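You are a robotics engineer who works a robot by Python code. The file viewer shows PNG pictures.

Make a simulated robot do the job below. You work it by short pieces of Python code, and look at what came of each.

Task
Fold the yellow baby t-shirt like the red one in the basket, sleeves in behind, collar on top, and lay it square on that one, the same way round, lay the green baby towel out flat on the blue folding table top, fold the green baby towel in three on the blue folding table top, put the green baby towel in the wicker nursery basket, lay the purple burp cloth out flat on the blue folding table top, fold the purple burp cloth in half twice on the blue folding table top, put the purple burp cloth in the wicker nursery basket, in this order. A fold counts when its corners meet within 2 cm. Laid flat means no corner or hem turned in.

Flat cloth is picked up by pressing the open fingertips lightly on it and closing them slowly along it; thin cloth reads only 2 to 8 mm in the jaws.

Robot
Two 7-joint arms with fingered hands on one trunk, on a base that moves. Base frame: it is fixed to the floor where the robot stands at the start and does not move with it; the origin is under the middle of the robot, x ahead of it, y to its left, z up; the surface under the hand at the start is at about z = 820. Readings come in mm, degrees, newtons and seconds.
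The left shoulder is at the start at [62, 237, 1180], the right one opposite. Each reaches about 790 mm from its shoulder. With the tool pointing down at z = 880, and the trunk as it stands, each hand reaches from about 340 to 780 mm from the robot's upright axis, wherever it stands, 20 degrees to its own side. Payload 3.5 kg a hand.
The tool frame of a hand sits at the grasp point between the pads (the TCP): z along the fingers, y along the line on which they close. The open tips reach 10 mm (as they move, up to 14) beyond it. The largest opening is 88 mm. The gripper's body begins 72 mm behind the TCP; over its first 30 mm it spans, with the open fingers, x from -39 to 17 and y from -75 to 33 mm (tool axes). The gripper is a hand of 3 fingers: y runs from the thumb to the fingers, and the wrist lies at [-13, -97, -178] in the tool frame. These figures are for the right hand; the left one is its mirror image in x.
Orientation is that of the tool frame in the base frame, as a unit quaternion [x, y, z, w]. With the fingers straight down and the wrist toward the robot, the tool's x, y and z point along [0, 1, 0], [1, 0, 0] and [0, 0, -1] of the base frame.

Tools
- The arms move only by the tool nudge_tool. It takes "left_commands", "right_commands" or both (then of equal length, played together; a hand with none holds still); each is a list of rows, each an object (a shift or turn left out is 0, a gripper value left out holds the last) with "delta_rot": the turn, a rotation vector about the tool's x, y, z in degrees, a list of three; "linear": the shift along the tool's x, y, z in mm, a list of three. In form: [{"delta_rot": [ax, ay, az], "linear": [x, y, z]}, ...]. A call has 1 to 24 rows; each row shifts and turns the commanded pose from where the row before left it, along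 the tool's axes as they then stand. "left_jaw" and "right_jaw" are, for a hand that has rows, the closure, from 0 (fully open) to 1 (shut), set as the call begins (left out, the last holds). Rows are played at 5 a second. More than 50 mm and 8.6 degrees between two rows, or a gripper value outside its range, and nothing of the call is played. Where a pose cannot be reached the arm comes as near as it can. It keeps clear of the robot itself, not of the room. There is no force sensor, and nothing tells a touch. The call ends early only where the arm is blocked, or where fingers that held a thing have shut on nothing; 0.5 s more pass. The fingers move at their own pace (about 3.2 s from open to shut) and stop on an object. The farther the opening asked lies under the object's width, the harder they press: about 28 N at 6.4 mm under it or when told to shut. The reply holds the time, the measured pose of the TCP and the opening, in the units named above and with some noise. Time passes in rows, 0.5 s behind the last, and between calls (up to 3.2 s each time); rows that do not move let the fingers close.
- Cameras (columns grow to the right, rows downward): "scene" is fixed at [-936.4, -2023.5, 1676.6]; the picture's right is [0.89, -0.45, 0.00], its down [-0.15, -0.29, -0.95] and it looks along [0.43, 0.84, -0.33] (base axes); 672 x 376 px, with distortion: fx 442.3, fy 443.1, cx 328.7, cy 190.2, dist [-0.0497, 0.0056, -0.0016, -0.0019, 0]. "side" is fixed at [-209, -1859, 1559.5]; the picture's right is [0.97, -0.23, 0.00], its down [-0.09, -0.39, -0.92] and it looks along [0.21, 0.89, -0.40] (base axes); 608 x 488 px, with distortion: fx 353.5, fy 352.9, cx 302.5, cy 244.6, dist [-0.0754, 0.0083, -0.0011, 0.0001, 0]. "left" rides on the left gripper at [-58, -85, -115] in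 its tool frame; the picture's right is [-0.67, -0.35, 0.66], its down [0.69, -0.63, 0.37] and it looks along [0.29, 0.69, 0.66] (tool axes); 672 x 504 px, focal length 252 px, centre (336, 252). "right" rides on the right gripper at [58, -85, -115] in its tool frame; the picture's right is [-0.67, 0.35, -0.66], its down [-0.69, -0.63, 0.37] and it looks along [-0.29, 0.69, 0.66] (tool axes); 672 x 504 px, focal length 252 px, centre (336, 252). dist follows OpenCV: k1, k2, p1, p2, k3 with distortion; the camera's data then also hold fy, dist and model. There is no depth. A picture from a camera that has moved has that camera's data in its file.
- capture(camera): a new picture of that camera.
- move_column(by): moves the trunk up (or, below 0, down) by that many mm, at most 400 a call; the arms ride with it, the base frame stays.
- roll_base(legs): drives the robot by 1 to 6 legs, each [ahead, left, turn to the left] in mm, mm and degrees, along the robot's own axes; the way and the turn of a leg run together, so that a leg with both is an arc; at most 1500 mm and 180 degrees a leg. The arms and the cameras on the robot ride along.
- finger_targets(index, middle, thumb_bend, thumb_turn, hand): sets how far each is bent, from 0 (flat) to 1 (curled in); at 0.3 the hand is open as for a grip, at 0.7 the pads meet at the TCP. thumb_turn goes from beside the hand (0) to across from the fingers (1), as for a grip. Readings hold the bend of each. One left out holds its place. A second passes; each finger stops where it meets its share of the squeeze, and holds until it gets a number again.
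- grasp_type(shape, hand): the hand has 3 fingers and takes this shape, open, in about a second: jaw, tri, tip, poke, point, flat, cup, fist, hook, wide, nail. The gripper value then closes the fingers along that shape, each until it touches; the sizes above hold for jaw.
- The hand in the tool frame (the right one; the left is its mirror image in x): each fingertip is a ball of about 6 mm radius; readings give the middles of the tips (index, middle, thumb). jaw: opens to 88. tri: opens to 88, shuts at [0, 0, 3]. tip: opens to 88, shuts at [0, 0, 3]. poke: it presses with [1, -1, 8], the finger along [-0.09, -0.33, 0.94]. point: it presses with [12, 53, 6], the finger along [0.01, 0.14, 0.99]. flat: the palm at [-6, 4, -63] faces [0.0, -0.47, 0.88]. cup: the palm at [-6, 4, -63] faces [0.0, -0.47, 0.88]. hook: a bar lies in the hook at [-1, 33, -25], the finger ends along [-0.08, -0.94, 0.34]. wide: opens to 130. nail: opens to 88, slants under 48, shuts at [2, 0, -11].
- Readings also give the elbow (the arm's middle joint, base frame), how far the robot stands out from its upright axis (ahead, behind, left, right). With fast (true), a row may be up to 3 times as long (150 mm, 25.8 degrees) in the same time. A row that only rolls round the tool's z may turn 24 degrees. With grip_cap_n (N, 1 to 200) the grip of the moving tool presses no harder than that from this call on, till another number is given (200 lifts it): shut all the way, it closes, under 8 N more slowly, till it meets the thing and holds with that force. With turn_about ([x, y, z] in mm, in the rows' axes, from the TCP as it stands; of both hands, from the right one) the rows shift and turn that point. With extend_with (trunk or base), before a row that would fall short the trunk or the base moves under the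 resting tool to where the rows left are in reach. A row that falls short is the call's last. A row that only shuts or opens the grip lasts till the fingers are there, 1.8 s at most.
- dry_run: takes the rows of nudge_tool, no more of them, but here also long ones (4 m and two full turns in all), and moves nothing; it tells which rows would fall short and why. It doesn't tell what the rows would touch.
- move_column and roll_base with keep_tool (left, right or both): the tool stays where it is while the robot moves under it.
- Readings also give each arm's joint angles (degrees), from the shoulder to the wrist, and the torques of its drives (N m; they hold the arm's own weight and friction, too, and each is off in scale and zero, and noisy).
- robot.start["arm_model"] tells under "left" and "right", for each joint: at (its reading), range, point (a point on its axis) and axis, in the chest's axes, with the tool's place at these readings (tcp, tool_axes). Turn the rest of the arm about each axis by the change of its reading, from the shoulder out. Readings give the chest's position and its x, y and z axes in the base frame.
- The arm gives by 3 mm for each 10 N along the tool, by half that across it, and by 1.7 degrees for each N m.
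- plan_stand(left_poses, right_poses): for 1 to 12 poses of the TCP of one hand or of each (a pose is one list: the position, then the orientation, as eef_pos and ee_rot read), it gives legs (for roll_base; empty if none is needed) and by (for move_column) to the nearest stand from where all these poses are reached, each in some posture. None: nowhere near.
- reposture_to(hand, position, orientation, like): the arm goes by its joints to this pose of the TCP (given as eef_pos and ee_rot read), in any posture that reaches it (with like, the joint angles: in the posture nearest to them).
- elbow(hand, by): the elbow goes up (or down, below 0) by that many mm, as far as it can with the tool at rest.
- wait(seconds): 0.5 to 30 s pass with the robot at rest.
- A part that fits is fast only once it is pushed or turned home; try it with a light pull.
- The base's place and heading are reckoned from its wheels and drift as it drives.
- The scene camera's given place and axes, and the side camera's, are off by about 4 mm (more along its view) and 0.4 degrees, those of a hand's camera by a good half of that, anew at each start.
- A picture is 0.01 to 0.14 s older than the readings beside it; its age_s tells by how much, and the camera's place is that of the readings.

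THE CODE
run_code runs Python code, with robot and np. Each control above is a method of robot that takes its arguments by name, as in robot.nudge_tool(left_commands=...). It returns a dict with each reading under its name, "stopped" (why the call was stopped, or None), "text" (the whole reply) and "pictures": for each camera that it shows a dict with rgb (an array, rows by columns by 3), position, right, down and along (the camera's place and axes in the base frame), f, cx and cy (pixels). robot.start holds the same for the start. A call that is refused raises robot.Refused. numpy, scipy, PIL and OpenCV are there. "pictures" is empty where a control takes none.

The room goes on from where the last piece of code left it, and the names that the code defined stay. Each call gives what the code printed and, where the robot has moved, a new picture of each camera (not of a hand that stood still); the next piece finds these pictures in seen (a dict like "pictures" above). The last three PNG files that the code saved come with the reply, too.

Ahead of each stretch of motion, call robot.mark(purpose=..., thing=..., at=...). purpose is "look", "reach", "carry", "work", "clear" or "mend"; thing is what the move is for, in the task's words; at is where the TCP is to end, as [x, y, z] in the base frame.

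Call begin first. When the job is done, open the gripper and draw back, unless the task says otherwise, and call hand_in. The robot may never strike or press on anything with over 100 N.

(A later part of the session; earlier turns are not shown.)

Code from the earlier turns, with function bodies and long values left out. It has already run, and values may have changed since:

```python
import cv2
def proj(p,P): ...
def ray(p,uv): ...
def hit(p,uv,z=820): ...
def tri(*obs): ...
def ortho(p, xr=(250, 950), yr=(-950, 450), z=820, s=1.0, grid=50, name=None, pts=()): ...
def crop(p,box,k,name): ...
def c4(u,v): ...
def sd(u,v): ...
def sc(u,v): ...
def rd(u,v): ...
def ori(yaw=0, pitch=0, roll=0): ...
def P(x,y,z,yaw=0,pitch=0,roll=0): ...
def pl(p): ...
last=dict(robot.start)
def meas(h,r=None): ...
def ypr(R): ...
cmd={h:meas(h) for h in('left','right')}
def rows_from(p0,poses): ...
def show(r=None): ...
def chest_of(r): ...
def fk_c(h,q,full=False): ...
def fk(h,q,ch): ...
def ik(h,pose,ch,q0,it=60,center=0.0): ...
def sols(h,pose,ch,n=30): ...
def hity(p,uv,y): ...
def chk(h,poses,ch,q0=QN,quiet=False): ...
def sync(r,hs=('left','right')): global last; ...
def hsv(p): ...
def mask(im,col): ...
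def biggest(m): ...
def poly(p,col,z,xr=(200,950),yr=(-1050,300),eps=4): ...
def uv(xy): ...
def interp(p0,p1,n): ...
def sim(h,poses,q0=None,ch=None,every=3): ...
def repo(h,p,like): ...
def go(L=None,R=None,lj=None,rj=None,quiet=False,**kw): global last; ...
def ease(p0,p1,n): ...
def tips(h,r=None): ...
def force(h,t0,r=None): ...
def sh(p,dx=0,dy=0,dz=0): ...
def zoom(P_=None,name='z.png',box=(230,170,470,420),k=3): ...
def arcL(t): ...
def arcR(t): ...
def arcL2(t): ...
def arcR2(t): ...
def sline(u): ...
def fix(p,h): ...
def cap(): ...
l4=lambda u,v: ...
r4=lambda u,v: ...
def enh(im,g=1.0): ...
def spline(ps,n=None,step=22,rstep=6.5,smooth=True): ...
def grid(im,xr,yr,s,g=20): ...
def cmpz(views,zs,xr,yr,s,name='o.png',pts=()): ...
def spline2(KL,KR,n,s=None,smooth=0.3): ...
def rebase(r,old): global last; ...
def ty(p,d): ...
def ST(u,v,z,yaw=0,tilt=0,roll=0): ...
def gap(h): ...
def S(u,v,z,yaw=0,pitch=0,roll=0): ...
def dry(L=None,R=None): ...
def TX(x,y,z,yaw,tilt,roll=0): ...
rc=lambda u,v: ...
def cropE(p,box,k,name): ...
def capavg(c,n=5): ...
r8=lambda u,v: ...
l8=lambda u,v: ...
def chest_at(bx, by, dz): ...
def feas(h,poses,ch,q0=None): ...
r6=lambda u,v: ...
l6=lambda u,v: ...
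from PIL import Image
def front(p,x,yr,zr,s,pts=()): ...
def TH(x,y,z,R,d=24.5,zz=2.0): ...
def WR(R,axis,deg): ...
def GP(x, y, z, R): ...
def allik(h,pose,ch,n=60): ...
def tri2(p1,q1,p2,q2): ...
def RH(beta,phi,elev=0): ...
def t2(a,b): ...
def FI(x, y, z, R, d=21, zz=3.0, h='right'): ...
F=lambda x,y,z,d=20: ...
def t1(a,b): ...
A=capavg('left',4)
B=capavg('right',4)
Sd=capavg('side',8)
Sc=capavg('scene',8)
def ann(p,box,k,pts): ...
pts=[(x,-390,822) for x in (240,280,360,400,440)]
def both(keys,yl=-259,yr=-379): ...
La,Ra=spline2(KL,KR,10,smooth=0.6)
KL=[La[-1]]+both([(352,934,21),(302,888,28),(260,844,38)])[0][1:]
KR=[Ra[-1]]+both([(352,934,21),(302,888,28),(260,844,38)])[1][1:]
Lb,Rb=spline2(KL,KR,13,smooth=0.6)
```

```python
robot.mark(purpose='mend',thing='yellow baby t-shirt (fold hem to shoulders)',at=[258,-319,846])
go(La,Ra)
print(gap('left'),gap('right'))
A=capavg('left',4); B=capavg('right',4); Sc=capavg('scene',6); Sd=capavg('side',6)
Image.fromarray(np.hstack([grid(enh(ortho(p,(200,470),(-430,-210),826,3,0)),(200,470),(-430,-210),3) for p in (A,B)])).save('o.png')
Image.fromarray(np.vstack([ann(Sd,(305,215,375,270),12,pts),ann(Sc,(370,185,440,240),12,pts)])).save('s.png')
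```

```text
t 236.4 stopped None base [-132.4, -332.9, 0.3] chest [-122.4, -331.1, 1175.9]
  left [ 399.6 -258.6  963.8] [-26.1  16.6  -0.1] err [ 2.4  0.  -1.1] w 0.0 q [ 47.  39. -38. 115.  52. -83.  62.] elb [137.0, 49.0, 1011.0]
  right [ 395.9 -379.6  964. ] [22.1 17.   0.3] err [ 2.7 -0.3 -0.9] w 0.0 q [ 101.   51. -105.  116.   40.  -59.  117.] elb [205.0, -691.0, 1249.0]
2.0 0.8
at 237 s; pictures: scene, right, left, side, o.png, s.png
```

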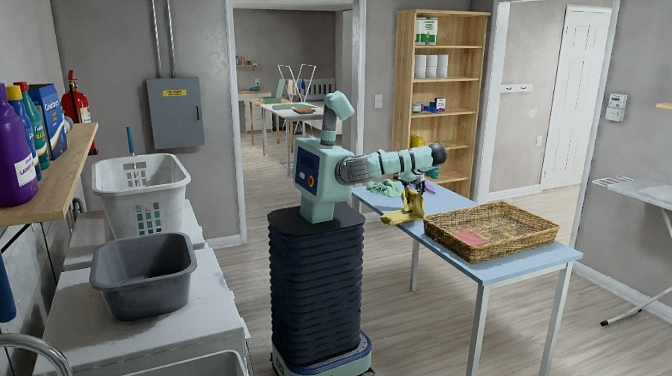

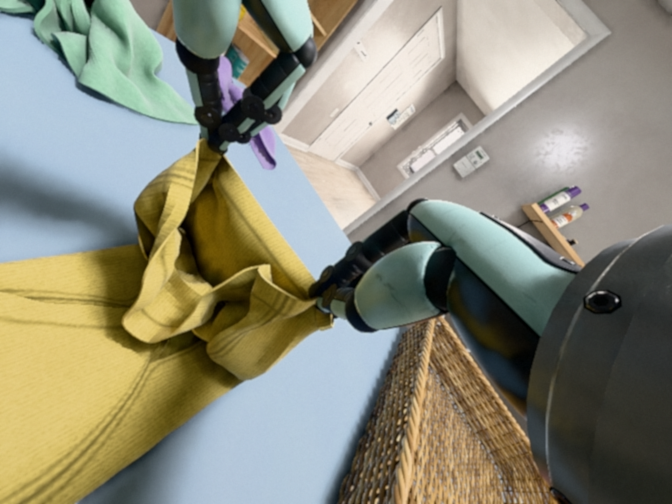

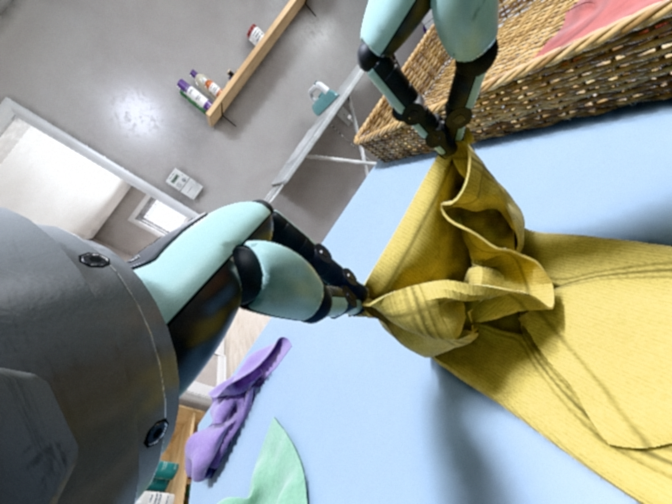

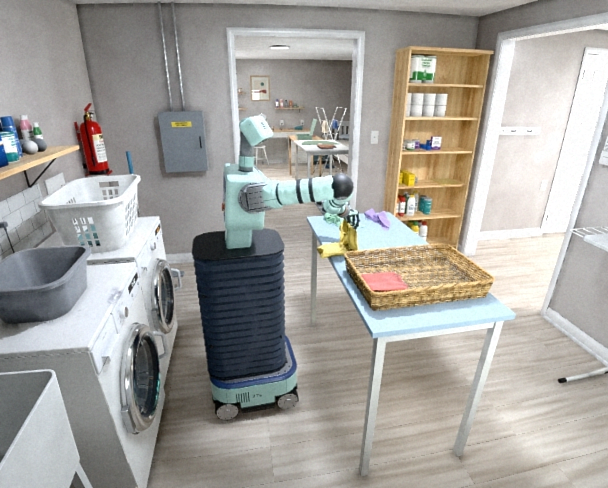

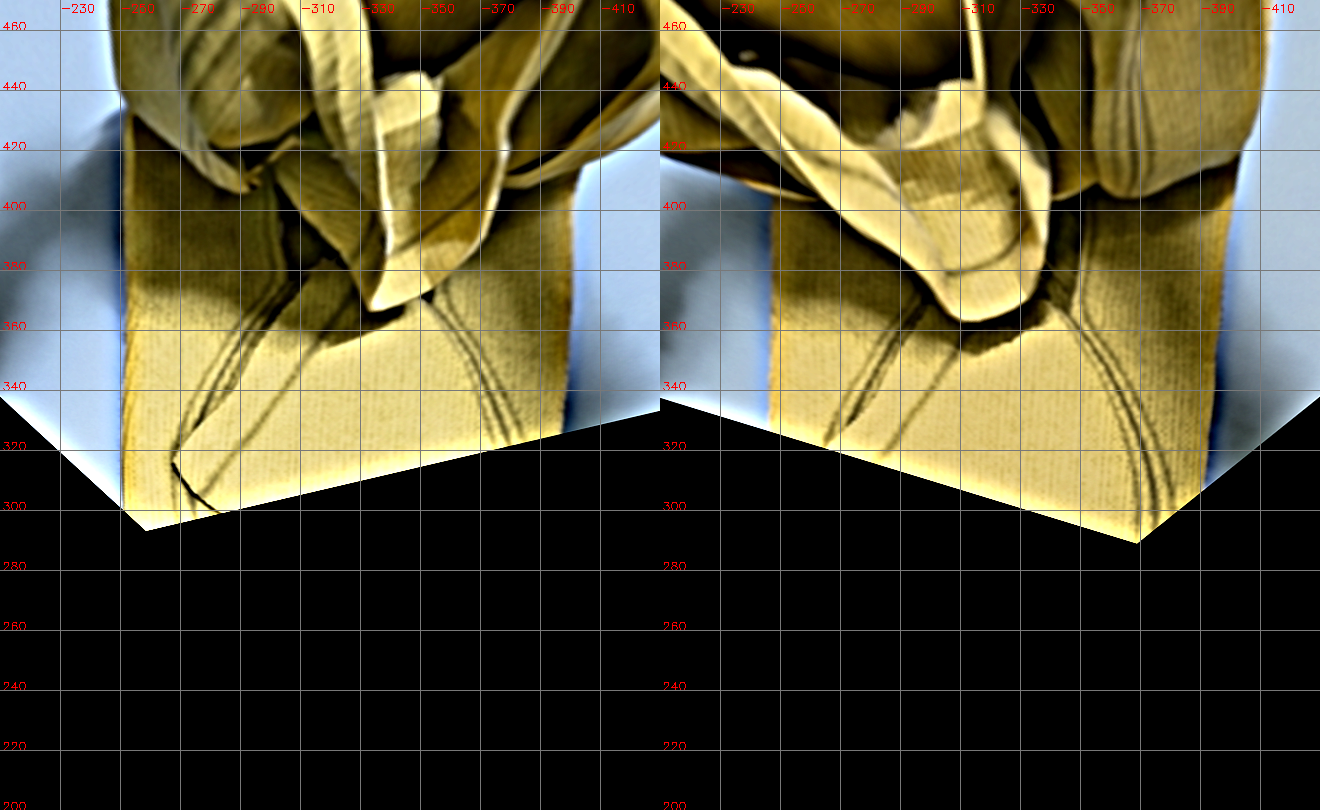

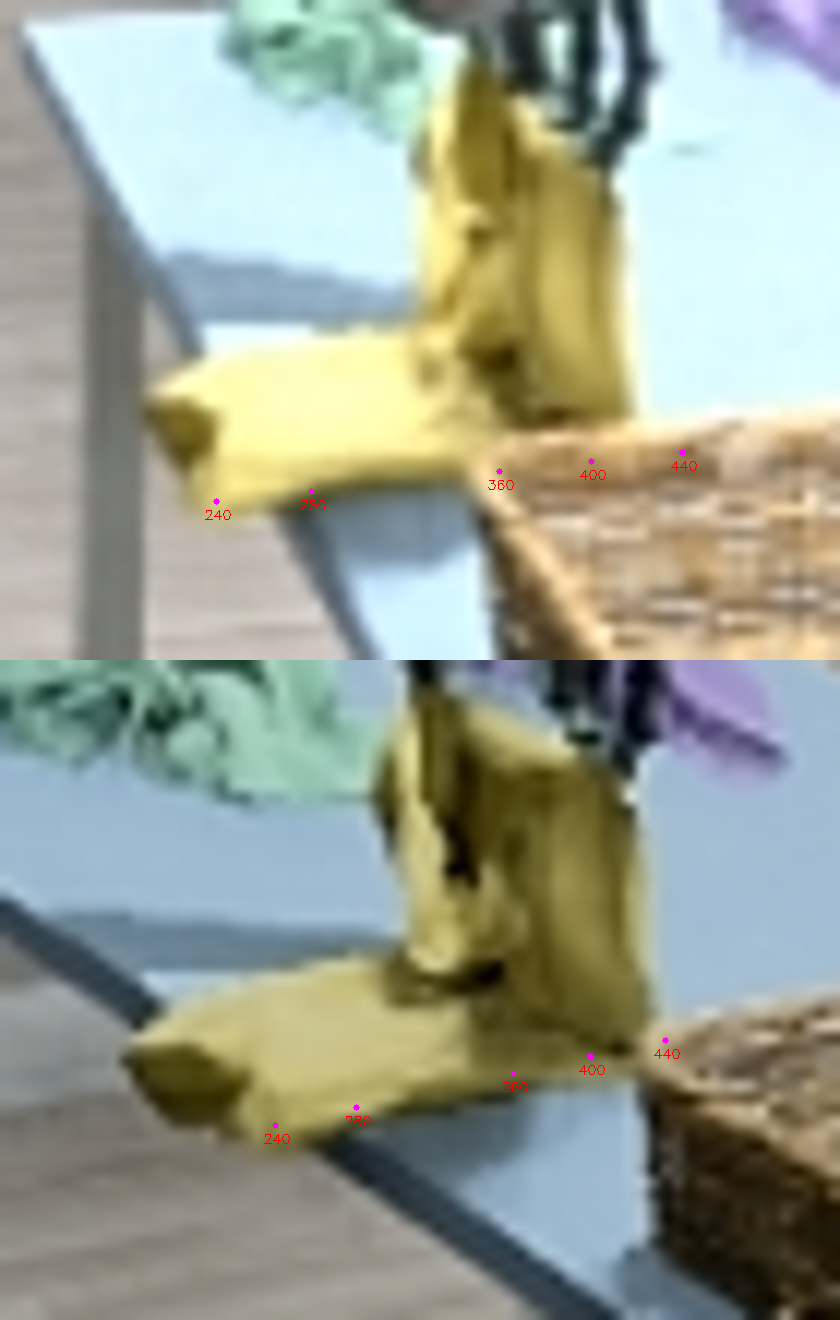

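```python
robot.mark(purpose='mend',thing='yellow baby t-shirt (hem half)',at=[552,-319,850])
r=robot.roll_base(legs=[[75,0,0]]); rebase(r,last); show()
KL=[cmd['left'],GP(512,-250,925,ori(-42,13,0)),GP(540,-243,882,ori(-56,9,0)),GP(554,-241,850,ori(-62,6,0))]
KR=[cmd['right'],GP(509,-388,925,ori(40,13,0)),GP(538,-395,882,ori(54,9,0)),GP(552,-397,850,ori(60,6,0))]
L1,R1=spline2(KL,KR,11)
sim('left',L1,every=6); sim('right',R1,every=6); dry(L1,R1)
```

```text
t 238.3 stopped None base [-51.8, -333.5, 0.2] chest [-46.9, -331.1, 1175.9]
  left [ 474.1 -258.4  963.6] [-26.1  16.7   0. ] err [ 2.4  0.  -1.1] w 0.0 q [ 47.  39. -38. 116.  52. -83.  62.] elb [211.0, 50.0, 1011.0]
  right [ 471.1 -379.5  963.9] [22.4 16.7 -0.2] err [ 2.7 -0.3 -0.9] w 0.0 q [ 101.   51. -105.  116.   41.  -60.  117.] elb [280.0, -689.0, 1250.0]
   left [ 522.4 -246.8  913.7] [-47.1  11.5   0.1] q [ 54.  41. -43.  91.  76. -59.  17.] e 0 a 0 elb [ 233.   51. 1037.]
   left [ 553.9 -240.7  853. ] [-62.   6.   0.] q [ 59.  32. -44.  63.  98. -62. -21.] e 0 a 0 elb [ 258.    2. 1038.]
   right [ 519.7 -391.2  913.7] [45.1 11.5 -0.1] q [ 103.   46. -118.   93.   33.  -11.   85.] e 0 a 0 elb [ 292. -667. 1245.]
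   right [ 551.8 -397.3  853. ] [60.  6.  0.] q [ 101.   30. -134.   65.   24.   23.   78.] e 0 a 0 elb [ 312. -598. 1210.]
every row is in reach
left fingertips at the last pose, as now bent (base frame): [[549.0, -241.0, 849.0], [562.0, -239.0, 848.0], [555.0, -237.0, 848.0]]
right fingertips at the last pose, as now bent (base frame): [[550.0, -393.0, 849.0], [563.0, -401.0, 848.0], [555.0, -398.0, 851.0]]
at 238 s; pictures: scene, right, left, side
```

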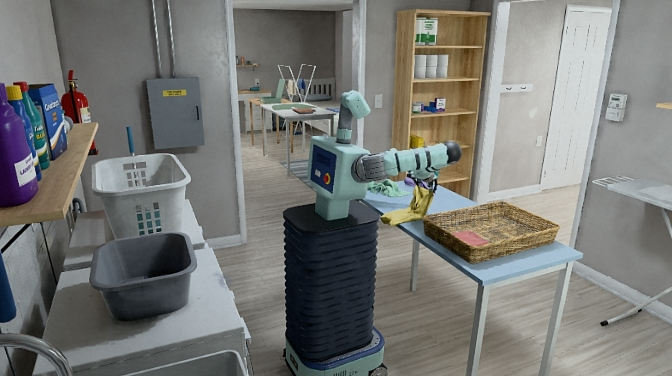

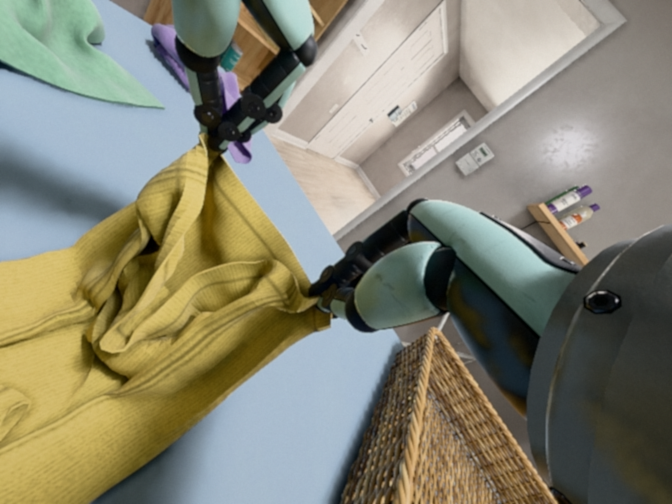

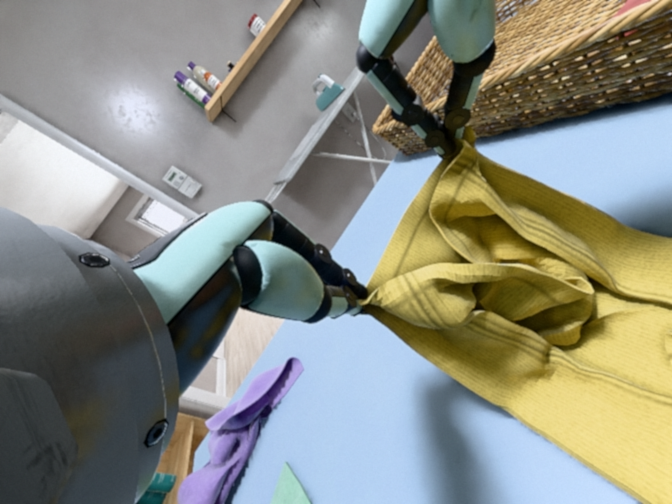

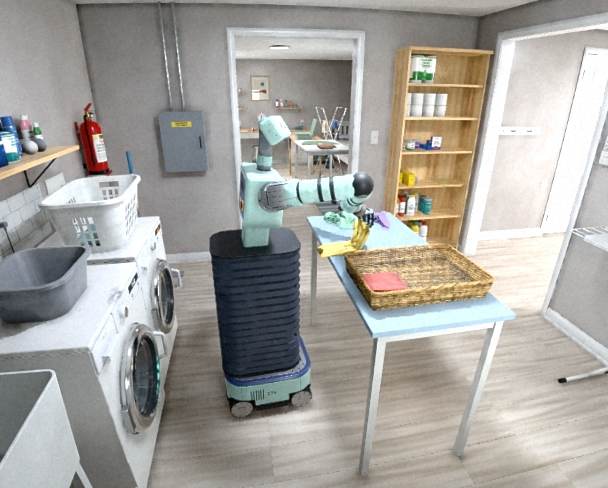

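```python
KL=[cmd['left'],GP(512,-253,925,ori(-42,13,0)),GP(540,-248,882,ori(-56,9,0)),GP(554,-246,850,ori(-62,6,0))]
KR=[cmd['right'],GP(509,-385,925,ori(40,13,0)),GP(538,-390,882,ori(54,9,0)),GP(552,-392,850,ori(60,6,0))]
L1,R1=spline2(KL,KR,11)
go(L1,R1)
print(gap('left'),gap('right'))
A=capavg('left',4); B=capavg('right',4)
Image.fromarray(A['rgb']).resize((1344,1008),Image.LANCZOS).save('l.png')
Image.fromarray(B['rgb']).resize((1344,1008),Image.LANCZOS).save('r.png')
```

```text
t 241.7 stopped None base [-52.1, -333.5, 0.2] chest [-47.3, -331.0, 1176.0]
  left [ 555.6 -245.9  851.9] [-62.    5.7  -0.5] err [ 1.7 -0.2 -1.1] w 0.0 q [ 59.  31. -43.  63.  97. -63. -20.] elb [256.0, -5.0, 1037.0]
  right [ 554.  -391.9  851.6] [60.2  6.2  0.3] err [ 2.2  0.4 -1.4] w 0.0 q [ 101.   30. -134.   64.   26.   23.   77.] elb [310.0, -594.0, 1210.9]
2.6 0.8
at 242 s; pictures: scene, right, left, side, l.png, r.png
```

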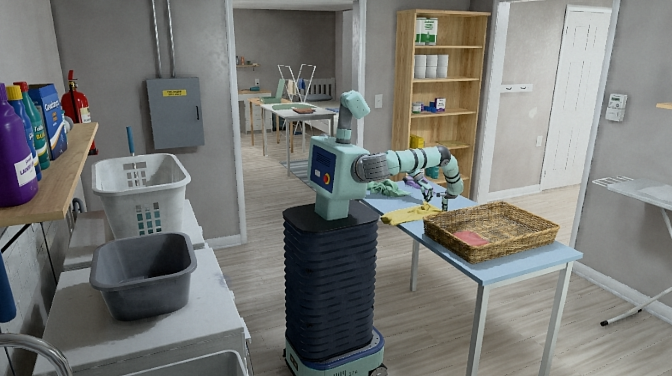

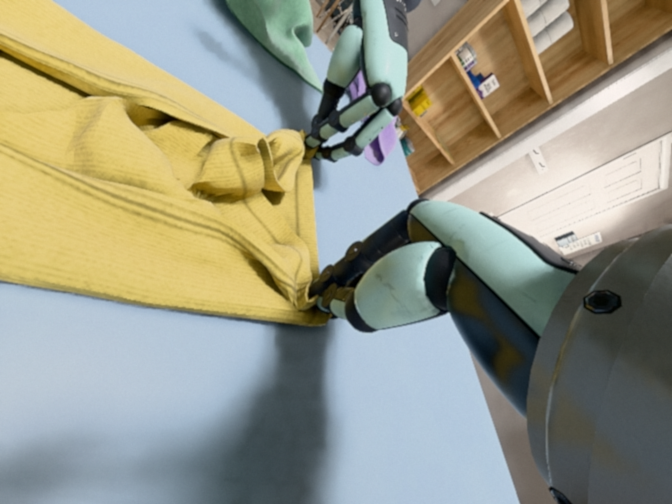

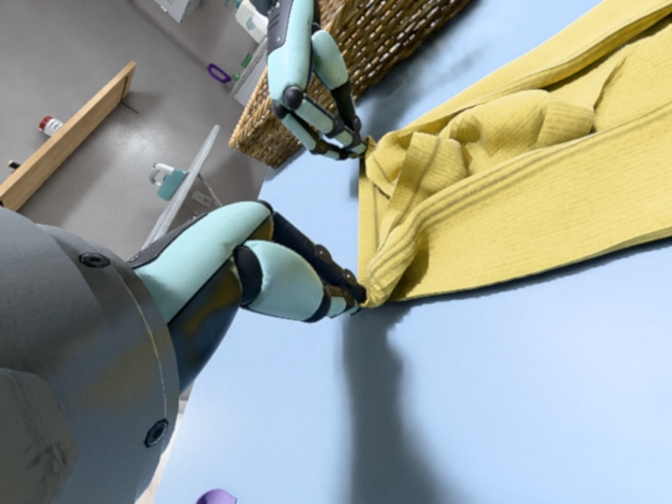

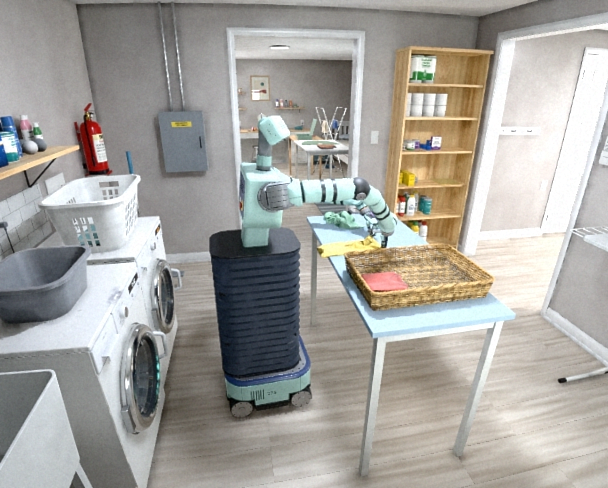

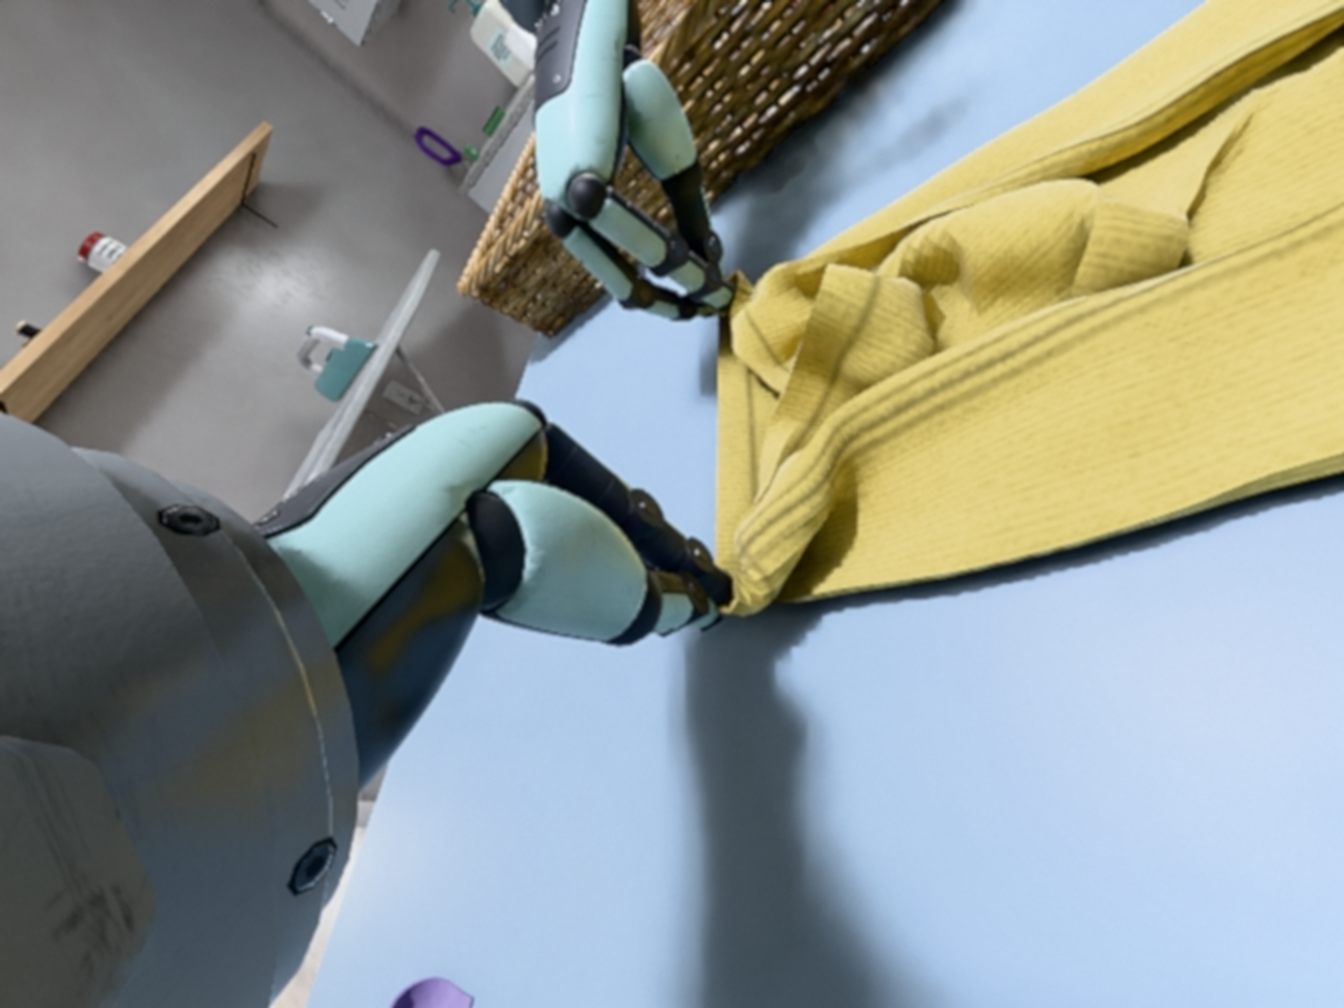

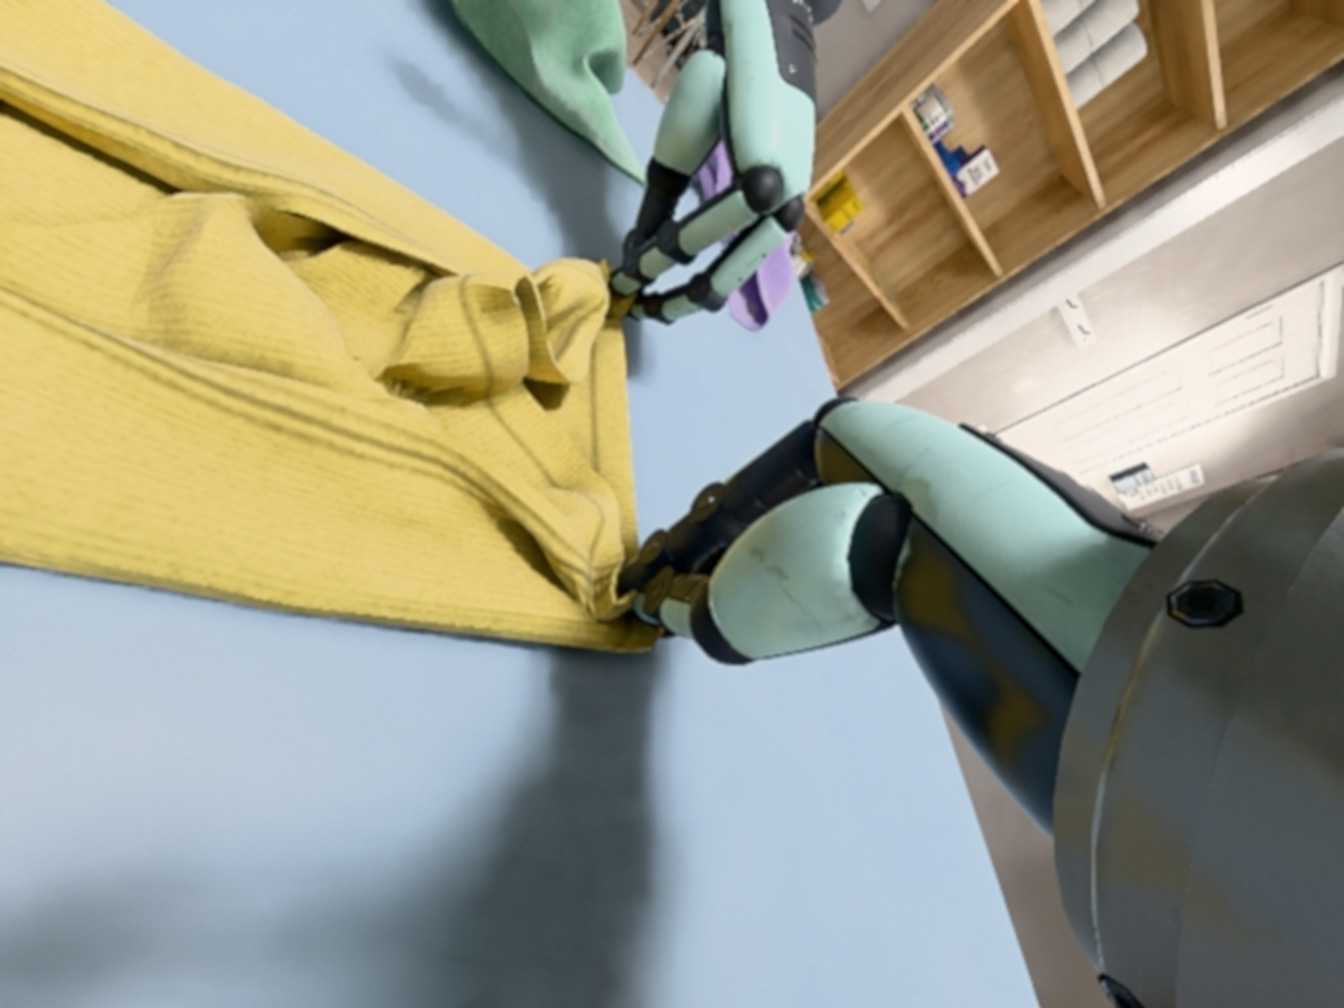

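```python
pl_,pr_=cmd['left'],cmd['right']
Lo=interp(pl_,sh(pl_,4,2,-6),5); Ro=interp(pr_,sh(pr_,4,-2,-6),5)
Lo+=spline([Lo[-1],P(566,-240,868,-58,6),P(562,-236,895,-50,6)],5)
Ro+=spline([Ro[-1],P(564,-398,868,56,6),P(560,-402,895,48,6)],5)
go(Lo,Ro,lj=0.66,rj=0.66)
A=capavg('left',5); B=capavg('right',5)
Image.fromarray(A['rgb']).resize((1344,1008),Image.LANCZOS).save('l.png')
Image.fromarray(B['rgb']).resize((1344,1008),Image.LANCZOS).save('r.png')
Image.fromarray(np.hstack([grid(enh(ortho(p,(400,620),(-430,-200),835,3,0)),(400,620),(-430,-200),3) for p in (A,B)])).save('o.png')
```

```text
t 244.7 stopped None base [-52.1, -333.5, 0.2] chest [-47.9, -330.9, 1176.0]
  left [ 563.8 -235.7  893.7] [-50.3   5.7  -0.1] err [ 1.8  0.3 -1.3] w 31.8 q [ 60.  36. -45.  73.  88. -62.   2.] elb [257.0, 18.0, 1055.0]
  right [ 562.4 -402.4  894. ] [48.3  6.1  0.4] err [ 2.4 -0.4 -1. ] w 31.2 q [ 109.   33. -136.   74.   33.   12.   87.] elb [304.0, -601.0, 1254.0]
at 245 s; pictures: scene, right, left, side, l.png, r.png, o.png
```

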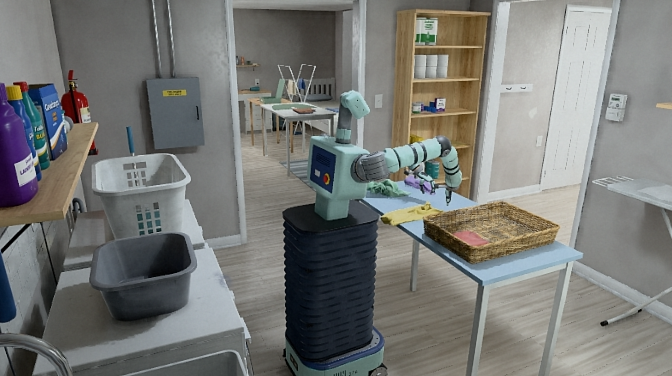

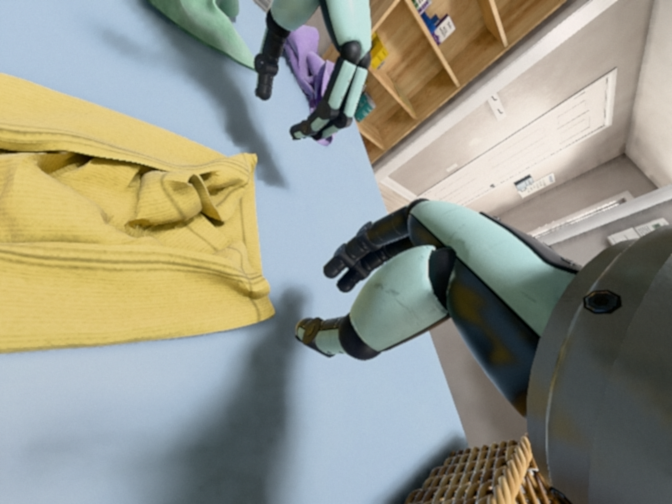

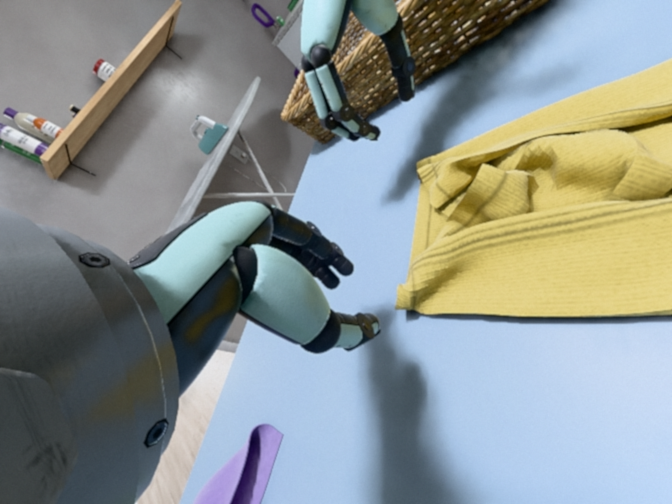

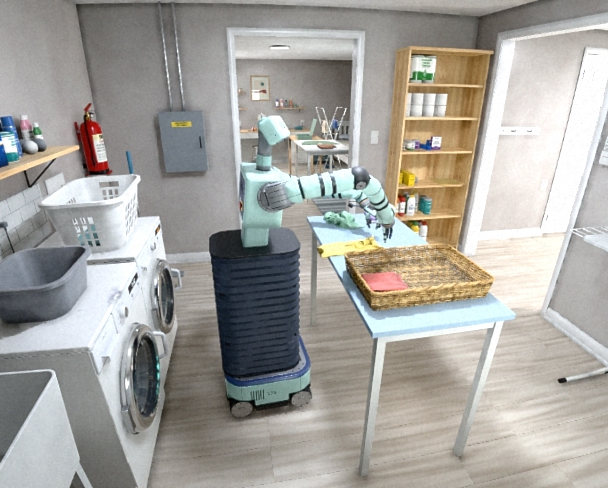

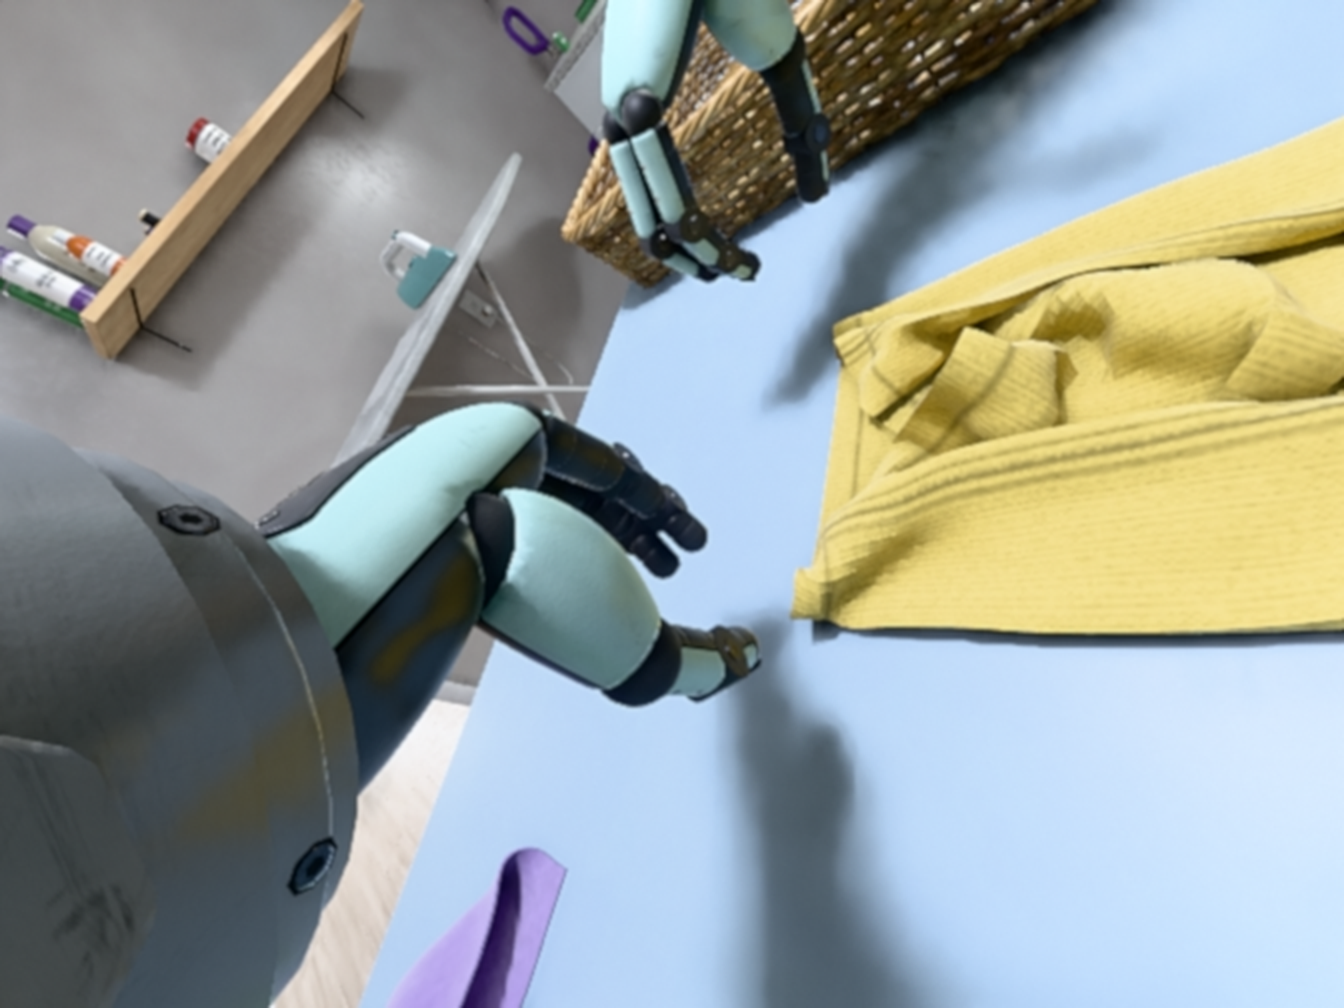

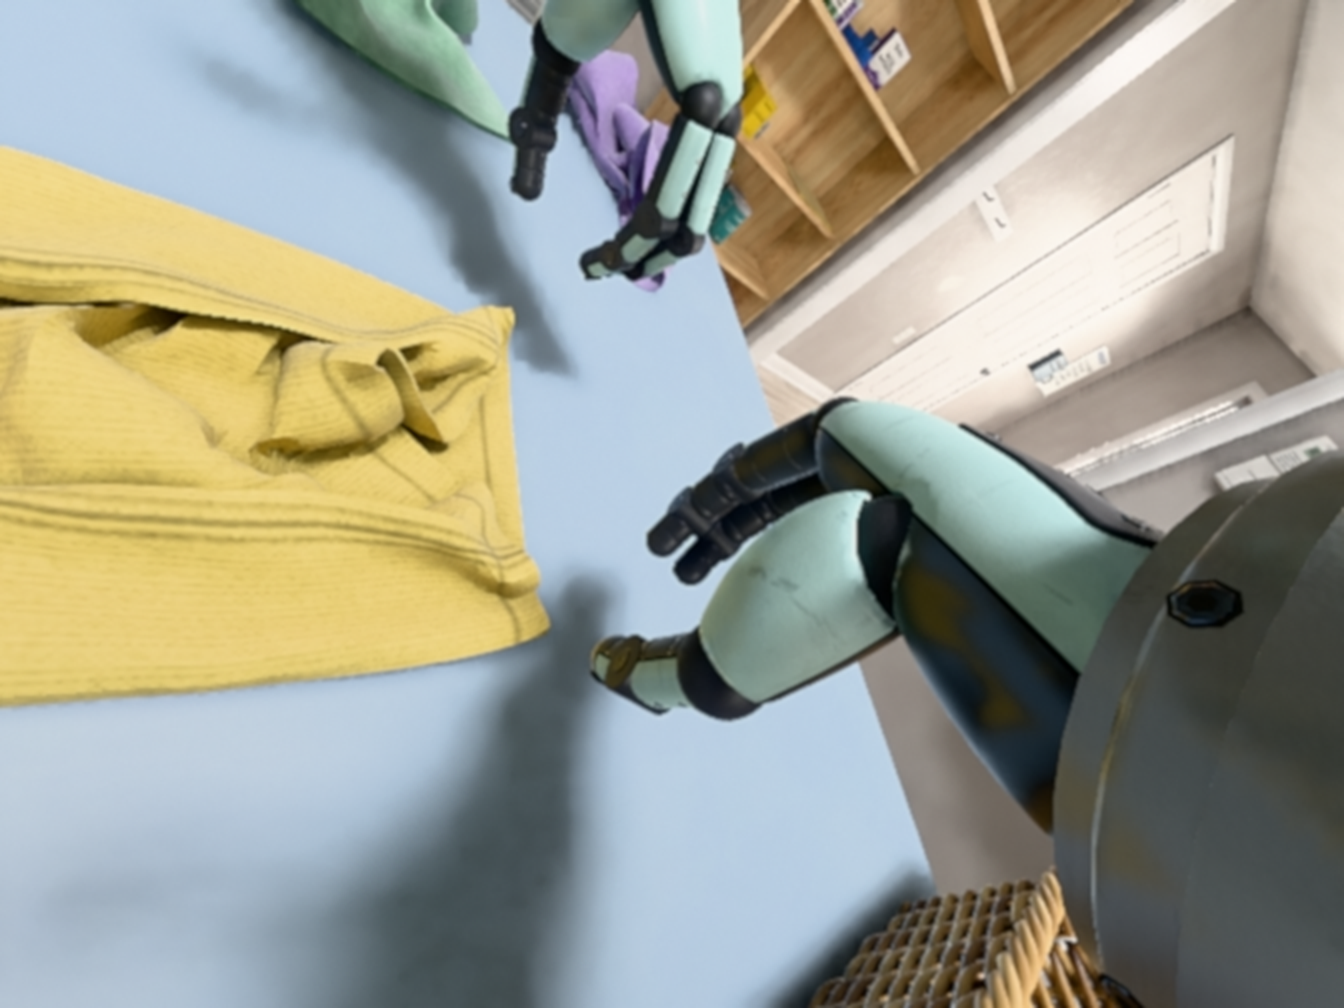

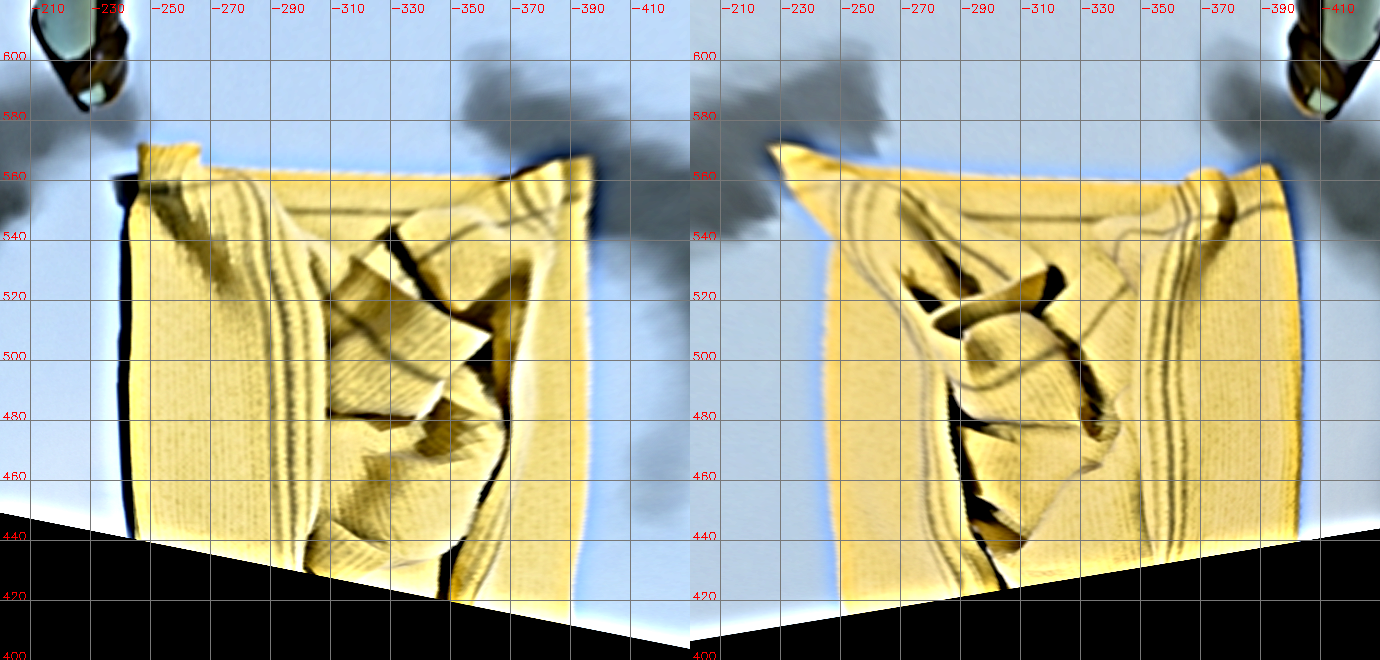

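```python
cropE(A,(385,145,515,325),6,'a.png'); cropE(B,(150,140,290,330),6,'b.png')
cmpz([A,B],[840,848],(490,590),(-410,-230),3.8)
from IPython import get_ipython
```

```text
Traceback (most recent call last):
  File "code113", line 3, in <module>
    from IPython import get_ipython
ModuleNotFoundError: No module named 'IPython'
at 245 s; pictures: a.png, b.png, o.png
```

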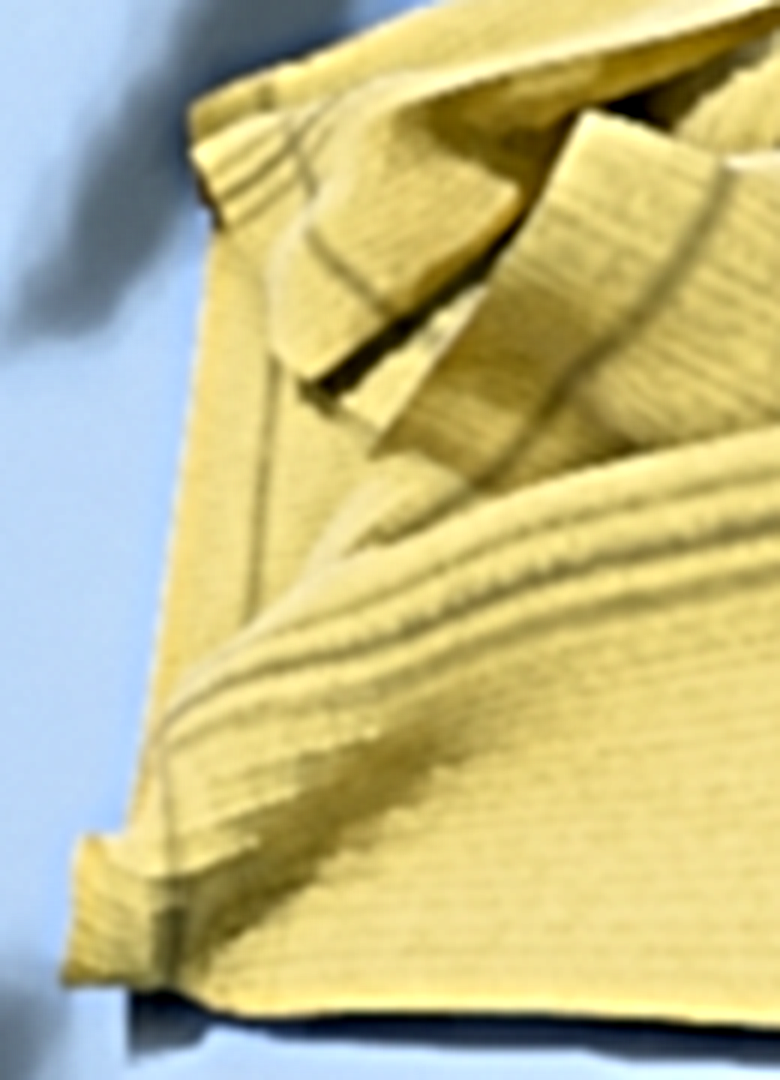

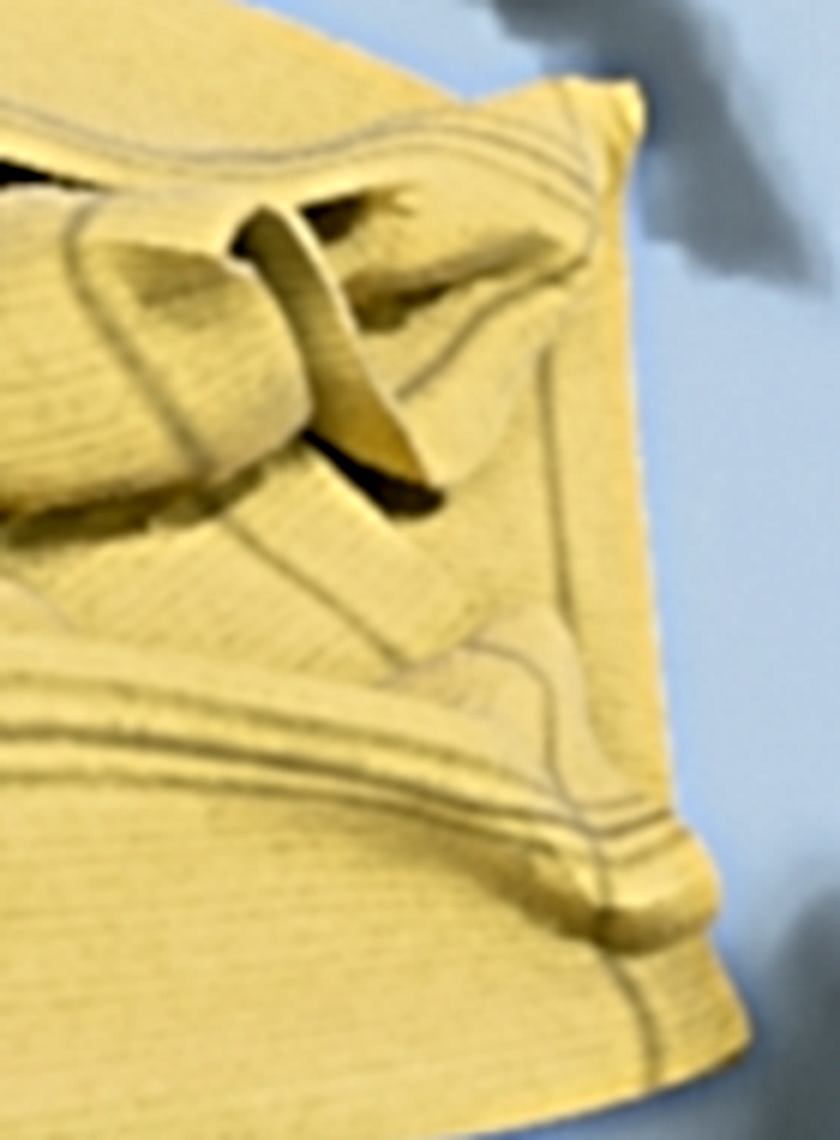

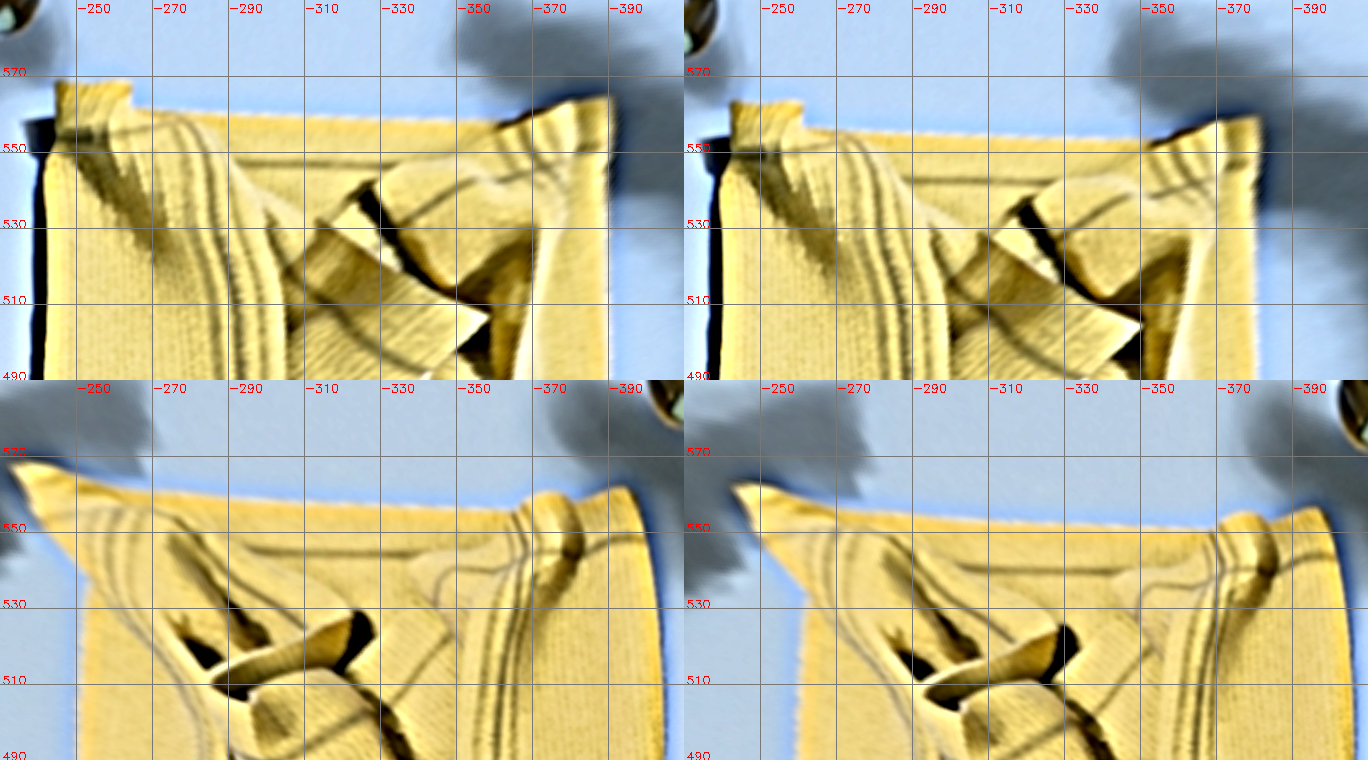

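View o.png

```text
The path o.png is not an absolute path, it should start with `/`. Maybe you meant /o.png?
```

```python
sync(last)
RLg=ori(-72,0,0); RRg=ori(76,0,0)
gL=GP(543,-272,838,RLg); gR=GP(544,-370,833.5,RRg)
KL=[cmd['left'],GP(549,-262,882,ori(-66,2,0)),sh(gL,0,0,20),gL]
KR=[cmd['right'],GP(549,-380,880,ori(68,2,0)),sh(gR,0,0,20),gR]
L1,R1=spline2(KL,KR,9)
sim('left',L1,every=9); sim('right',R1,every=9); dry(L1,R1)
```

```text
left [ 543. -272.  841.] [-72.  -0.   0.] q [ 64.  25. -46.  54. 101. -71. -27.] e 0 a 0 elb [ 273.  -40. 1045.]
   right [ 544.  -370.   836.5] [76. -0.  0.] q [ 100.   18. -143.   48.   14.   44.   75.] e 0 a 0 elb [ 313. -542. 1183.]
every row is in reach
left fingertips at the last pose, as now bent (base frame): [[545.0, -294.0, 838.0], [558.0, -289.0, 838.0], [536.0, -251.0, 839.0]]
right fingertips at the last pose, as now bent (base frame): [[545.0, -348.0, 834.0], [558.0, -351.0, 834.0], [539.0, -391.0, 834.0]]
at 245 s; pictures: scene, side
```

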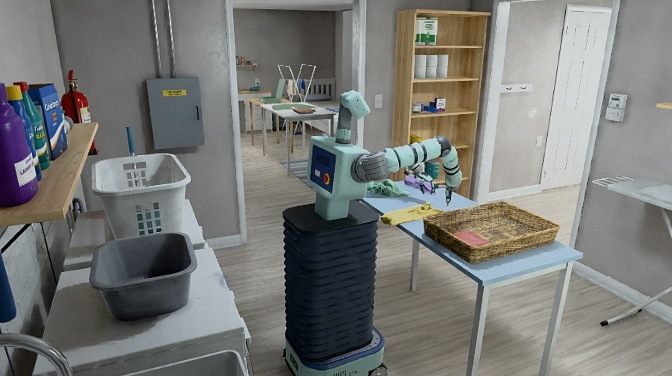

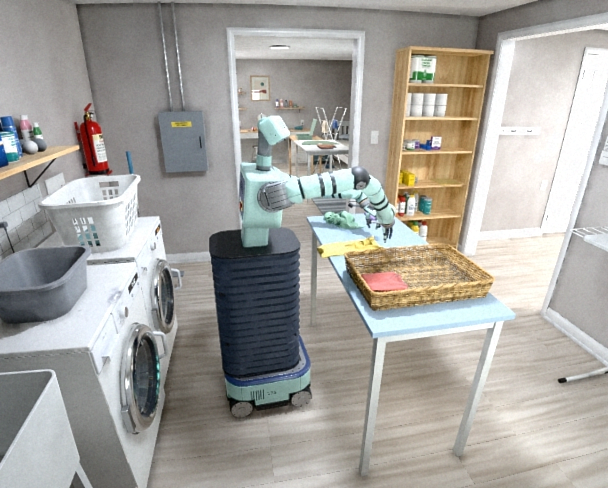

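```python
RLg=ori(-74,4,0); RRg=ori(76,3,0)
gL=GP(541,-272,838,RLg); gR=GP(542,-370,833.5,RRg)
robot.mark(purpose='mend',thing='yellow baby t-shirt (hem seam corners)',at=[542,-370,836])
R1=spline([cmd['right'],GP(547,-380,880,ori(66,4,0)),sh(gR,0,0,20),gR],9)
L1=ease(cmd['left'],GP(548,-232,888,ori(-66,8,0)),9)
go(L1,R1,rj=0.70,lj=0.62,quiet=True)
print(tips('right').round(1))
go(None,[gR]*6,rj=1.0,grip_cap_n=14)
print(gap('right'))
A=capavg('left',5); B=capavg('right',5)
cropE(A,(330,130,520,330),5,'a.png'); cropE(B,(200,200,400,400),5,'b.png')
```

```text
[[ 540.8 -348.6  834.6]
 [ 555.6 -352.8  833.4]
 [ 537.3 -387.9  832.1]]
t 249.8 stopped None base [-52.1, -333.5, 0.2] chest [-47.7, -330.7, 1175.9]
  left [ 547.6 -231.8  891.1] [-65.6   8.1   0.1] err [-0.2 -0.2  0.1] w 34.2 q [ 59.  36. -41.  70. 103. -67. -21.] elb [252.0, 20.0, 1047.0]
  right [ 542.3 -369.2  836.5] [75.6  2.9 -0.1] err [0.3 1.  0. ] w 0.0 q [  97.   24. -130.   53.    1.   38.   80.] elb [312.0, -573.0, 1180.0]
7.2
at 250 s; pictures: scene, right, left, side, a.png, b.png
```

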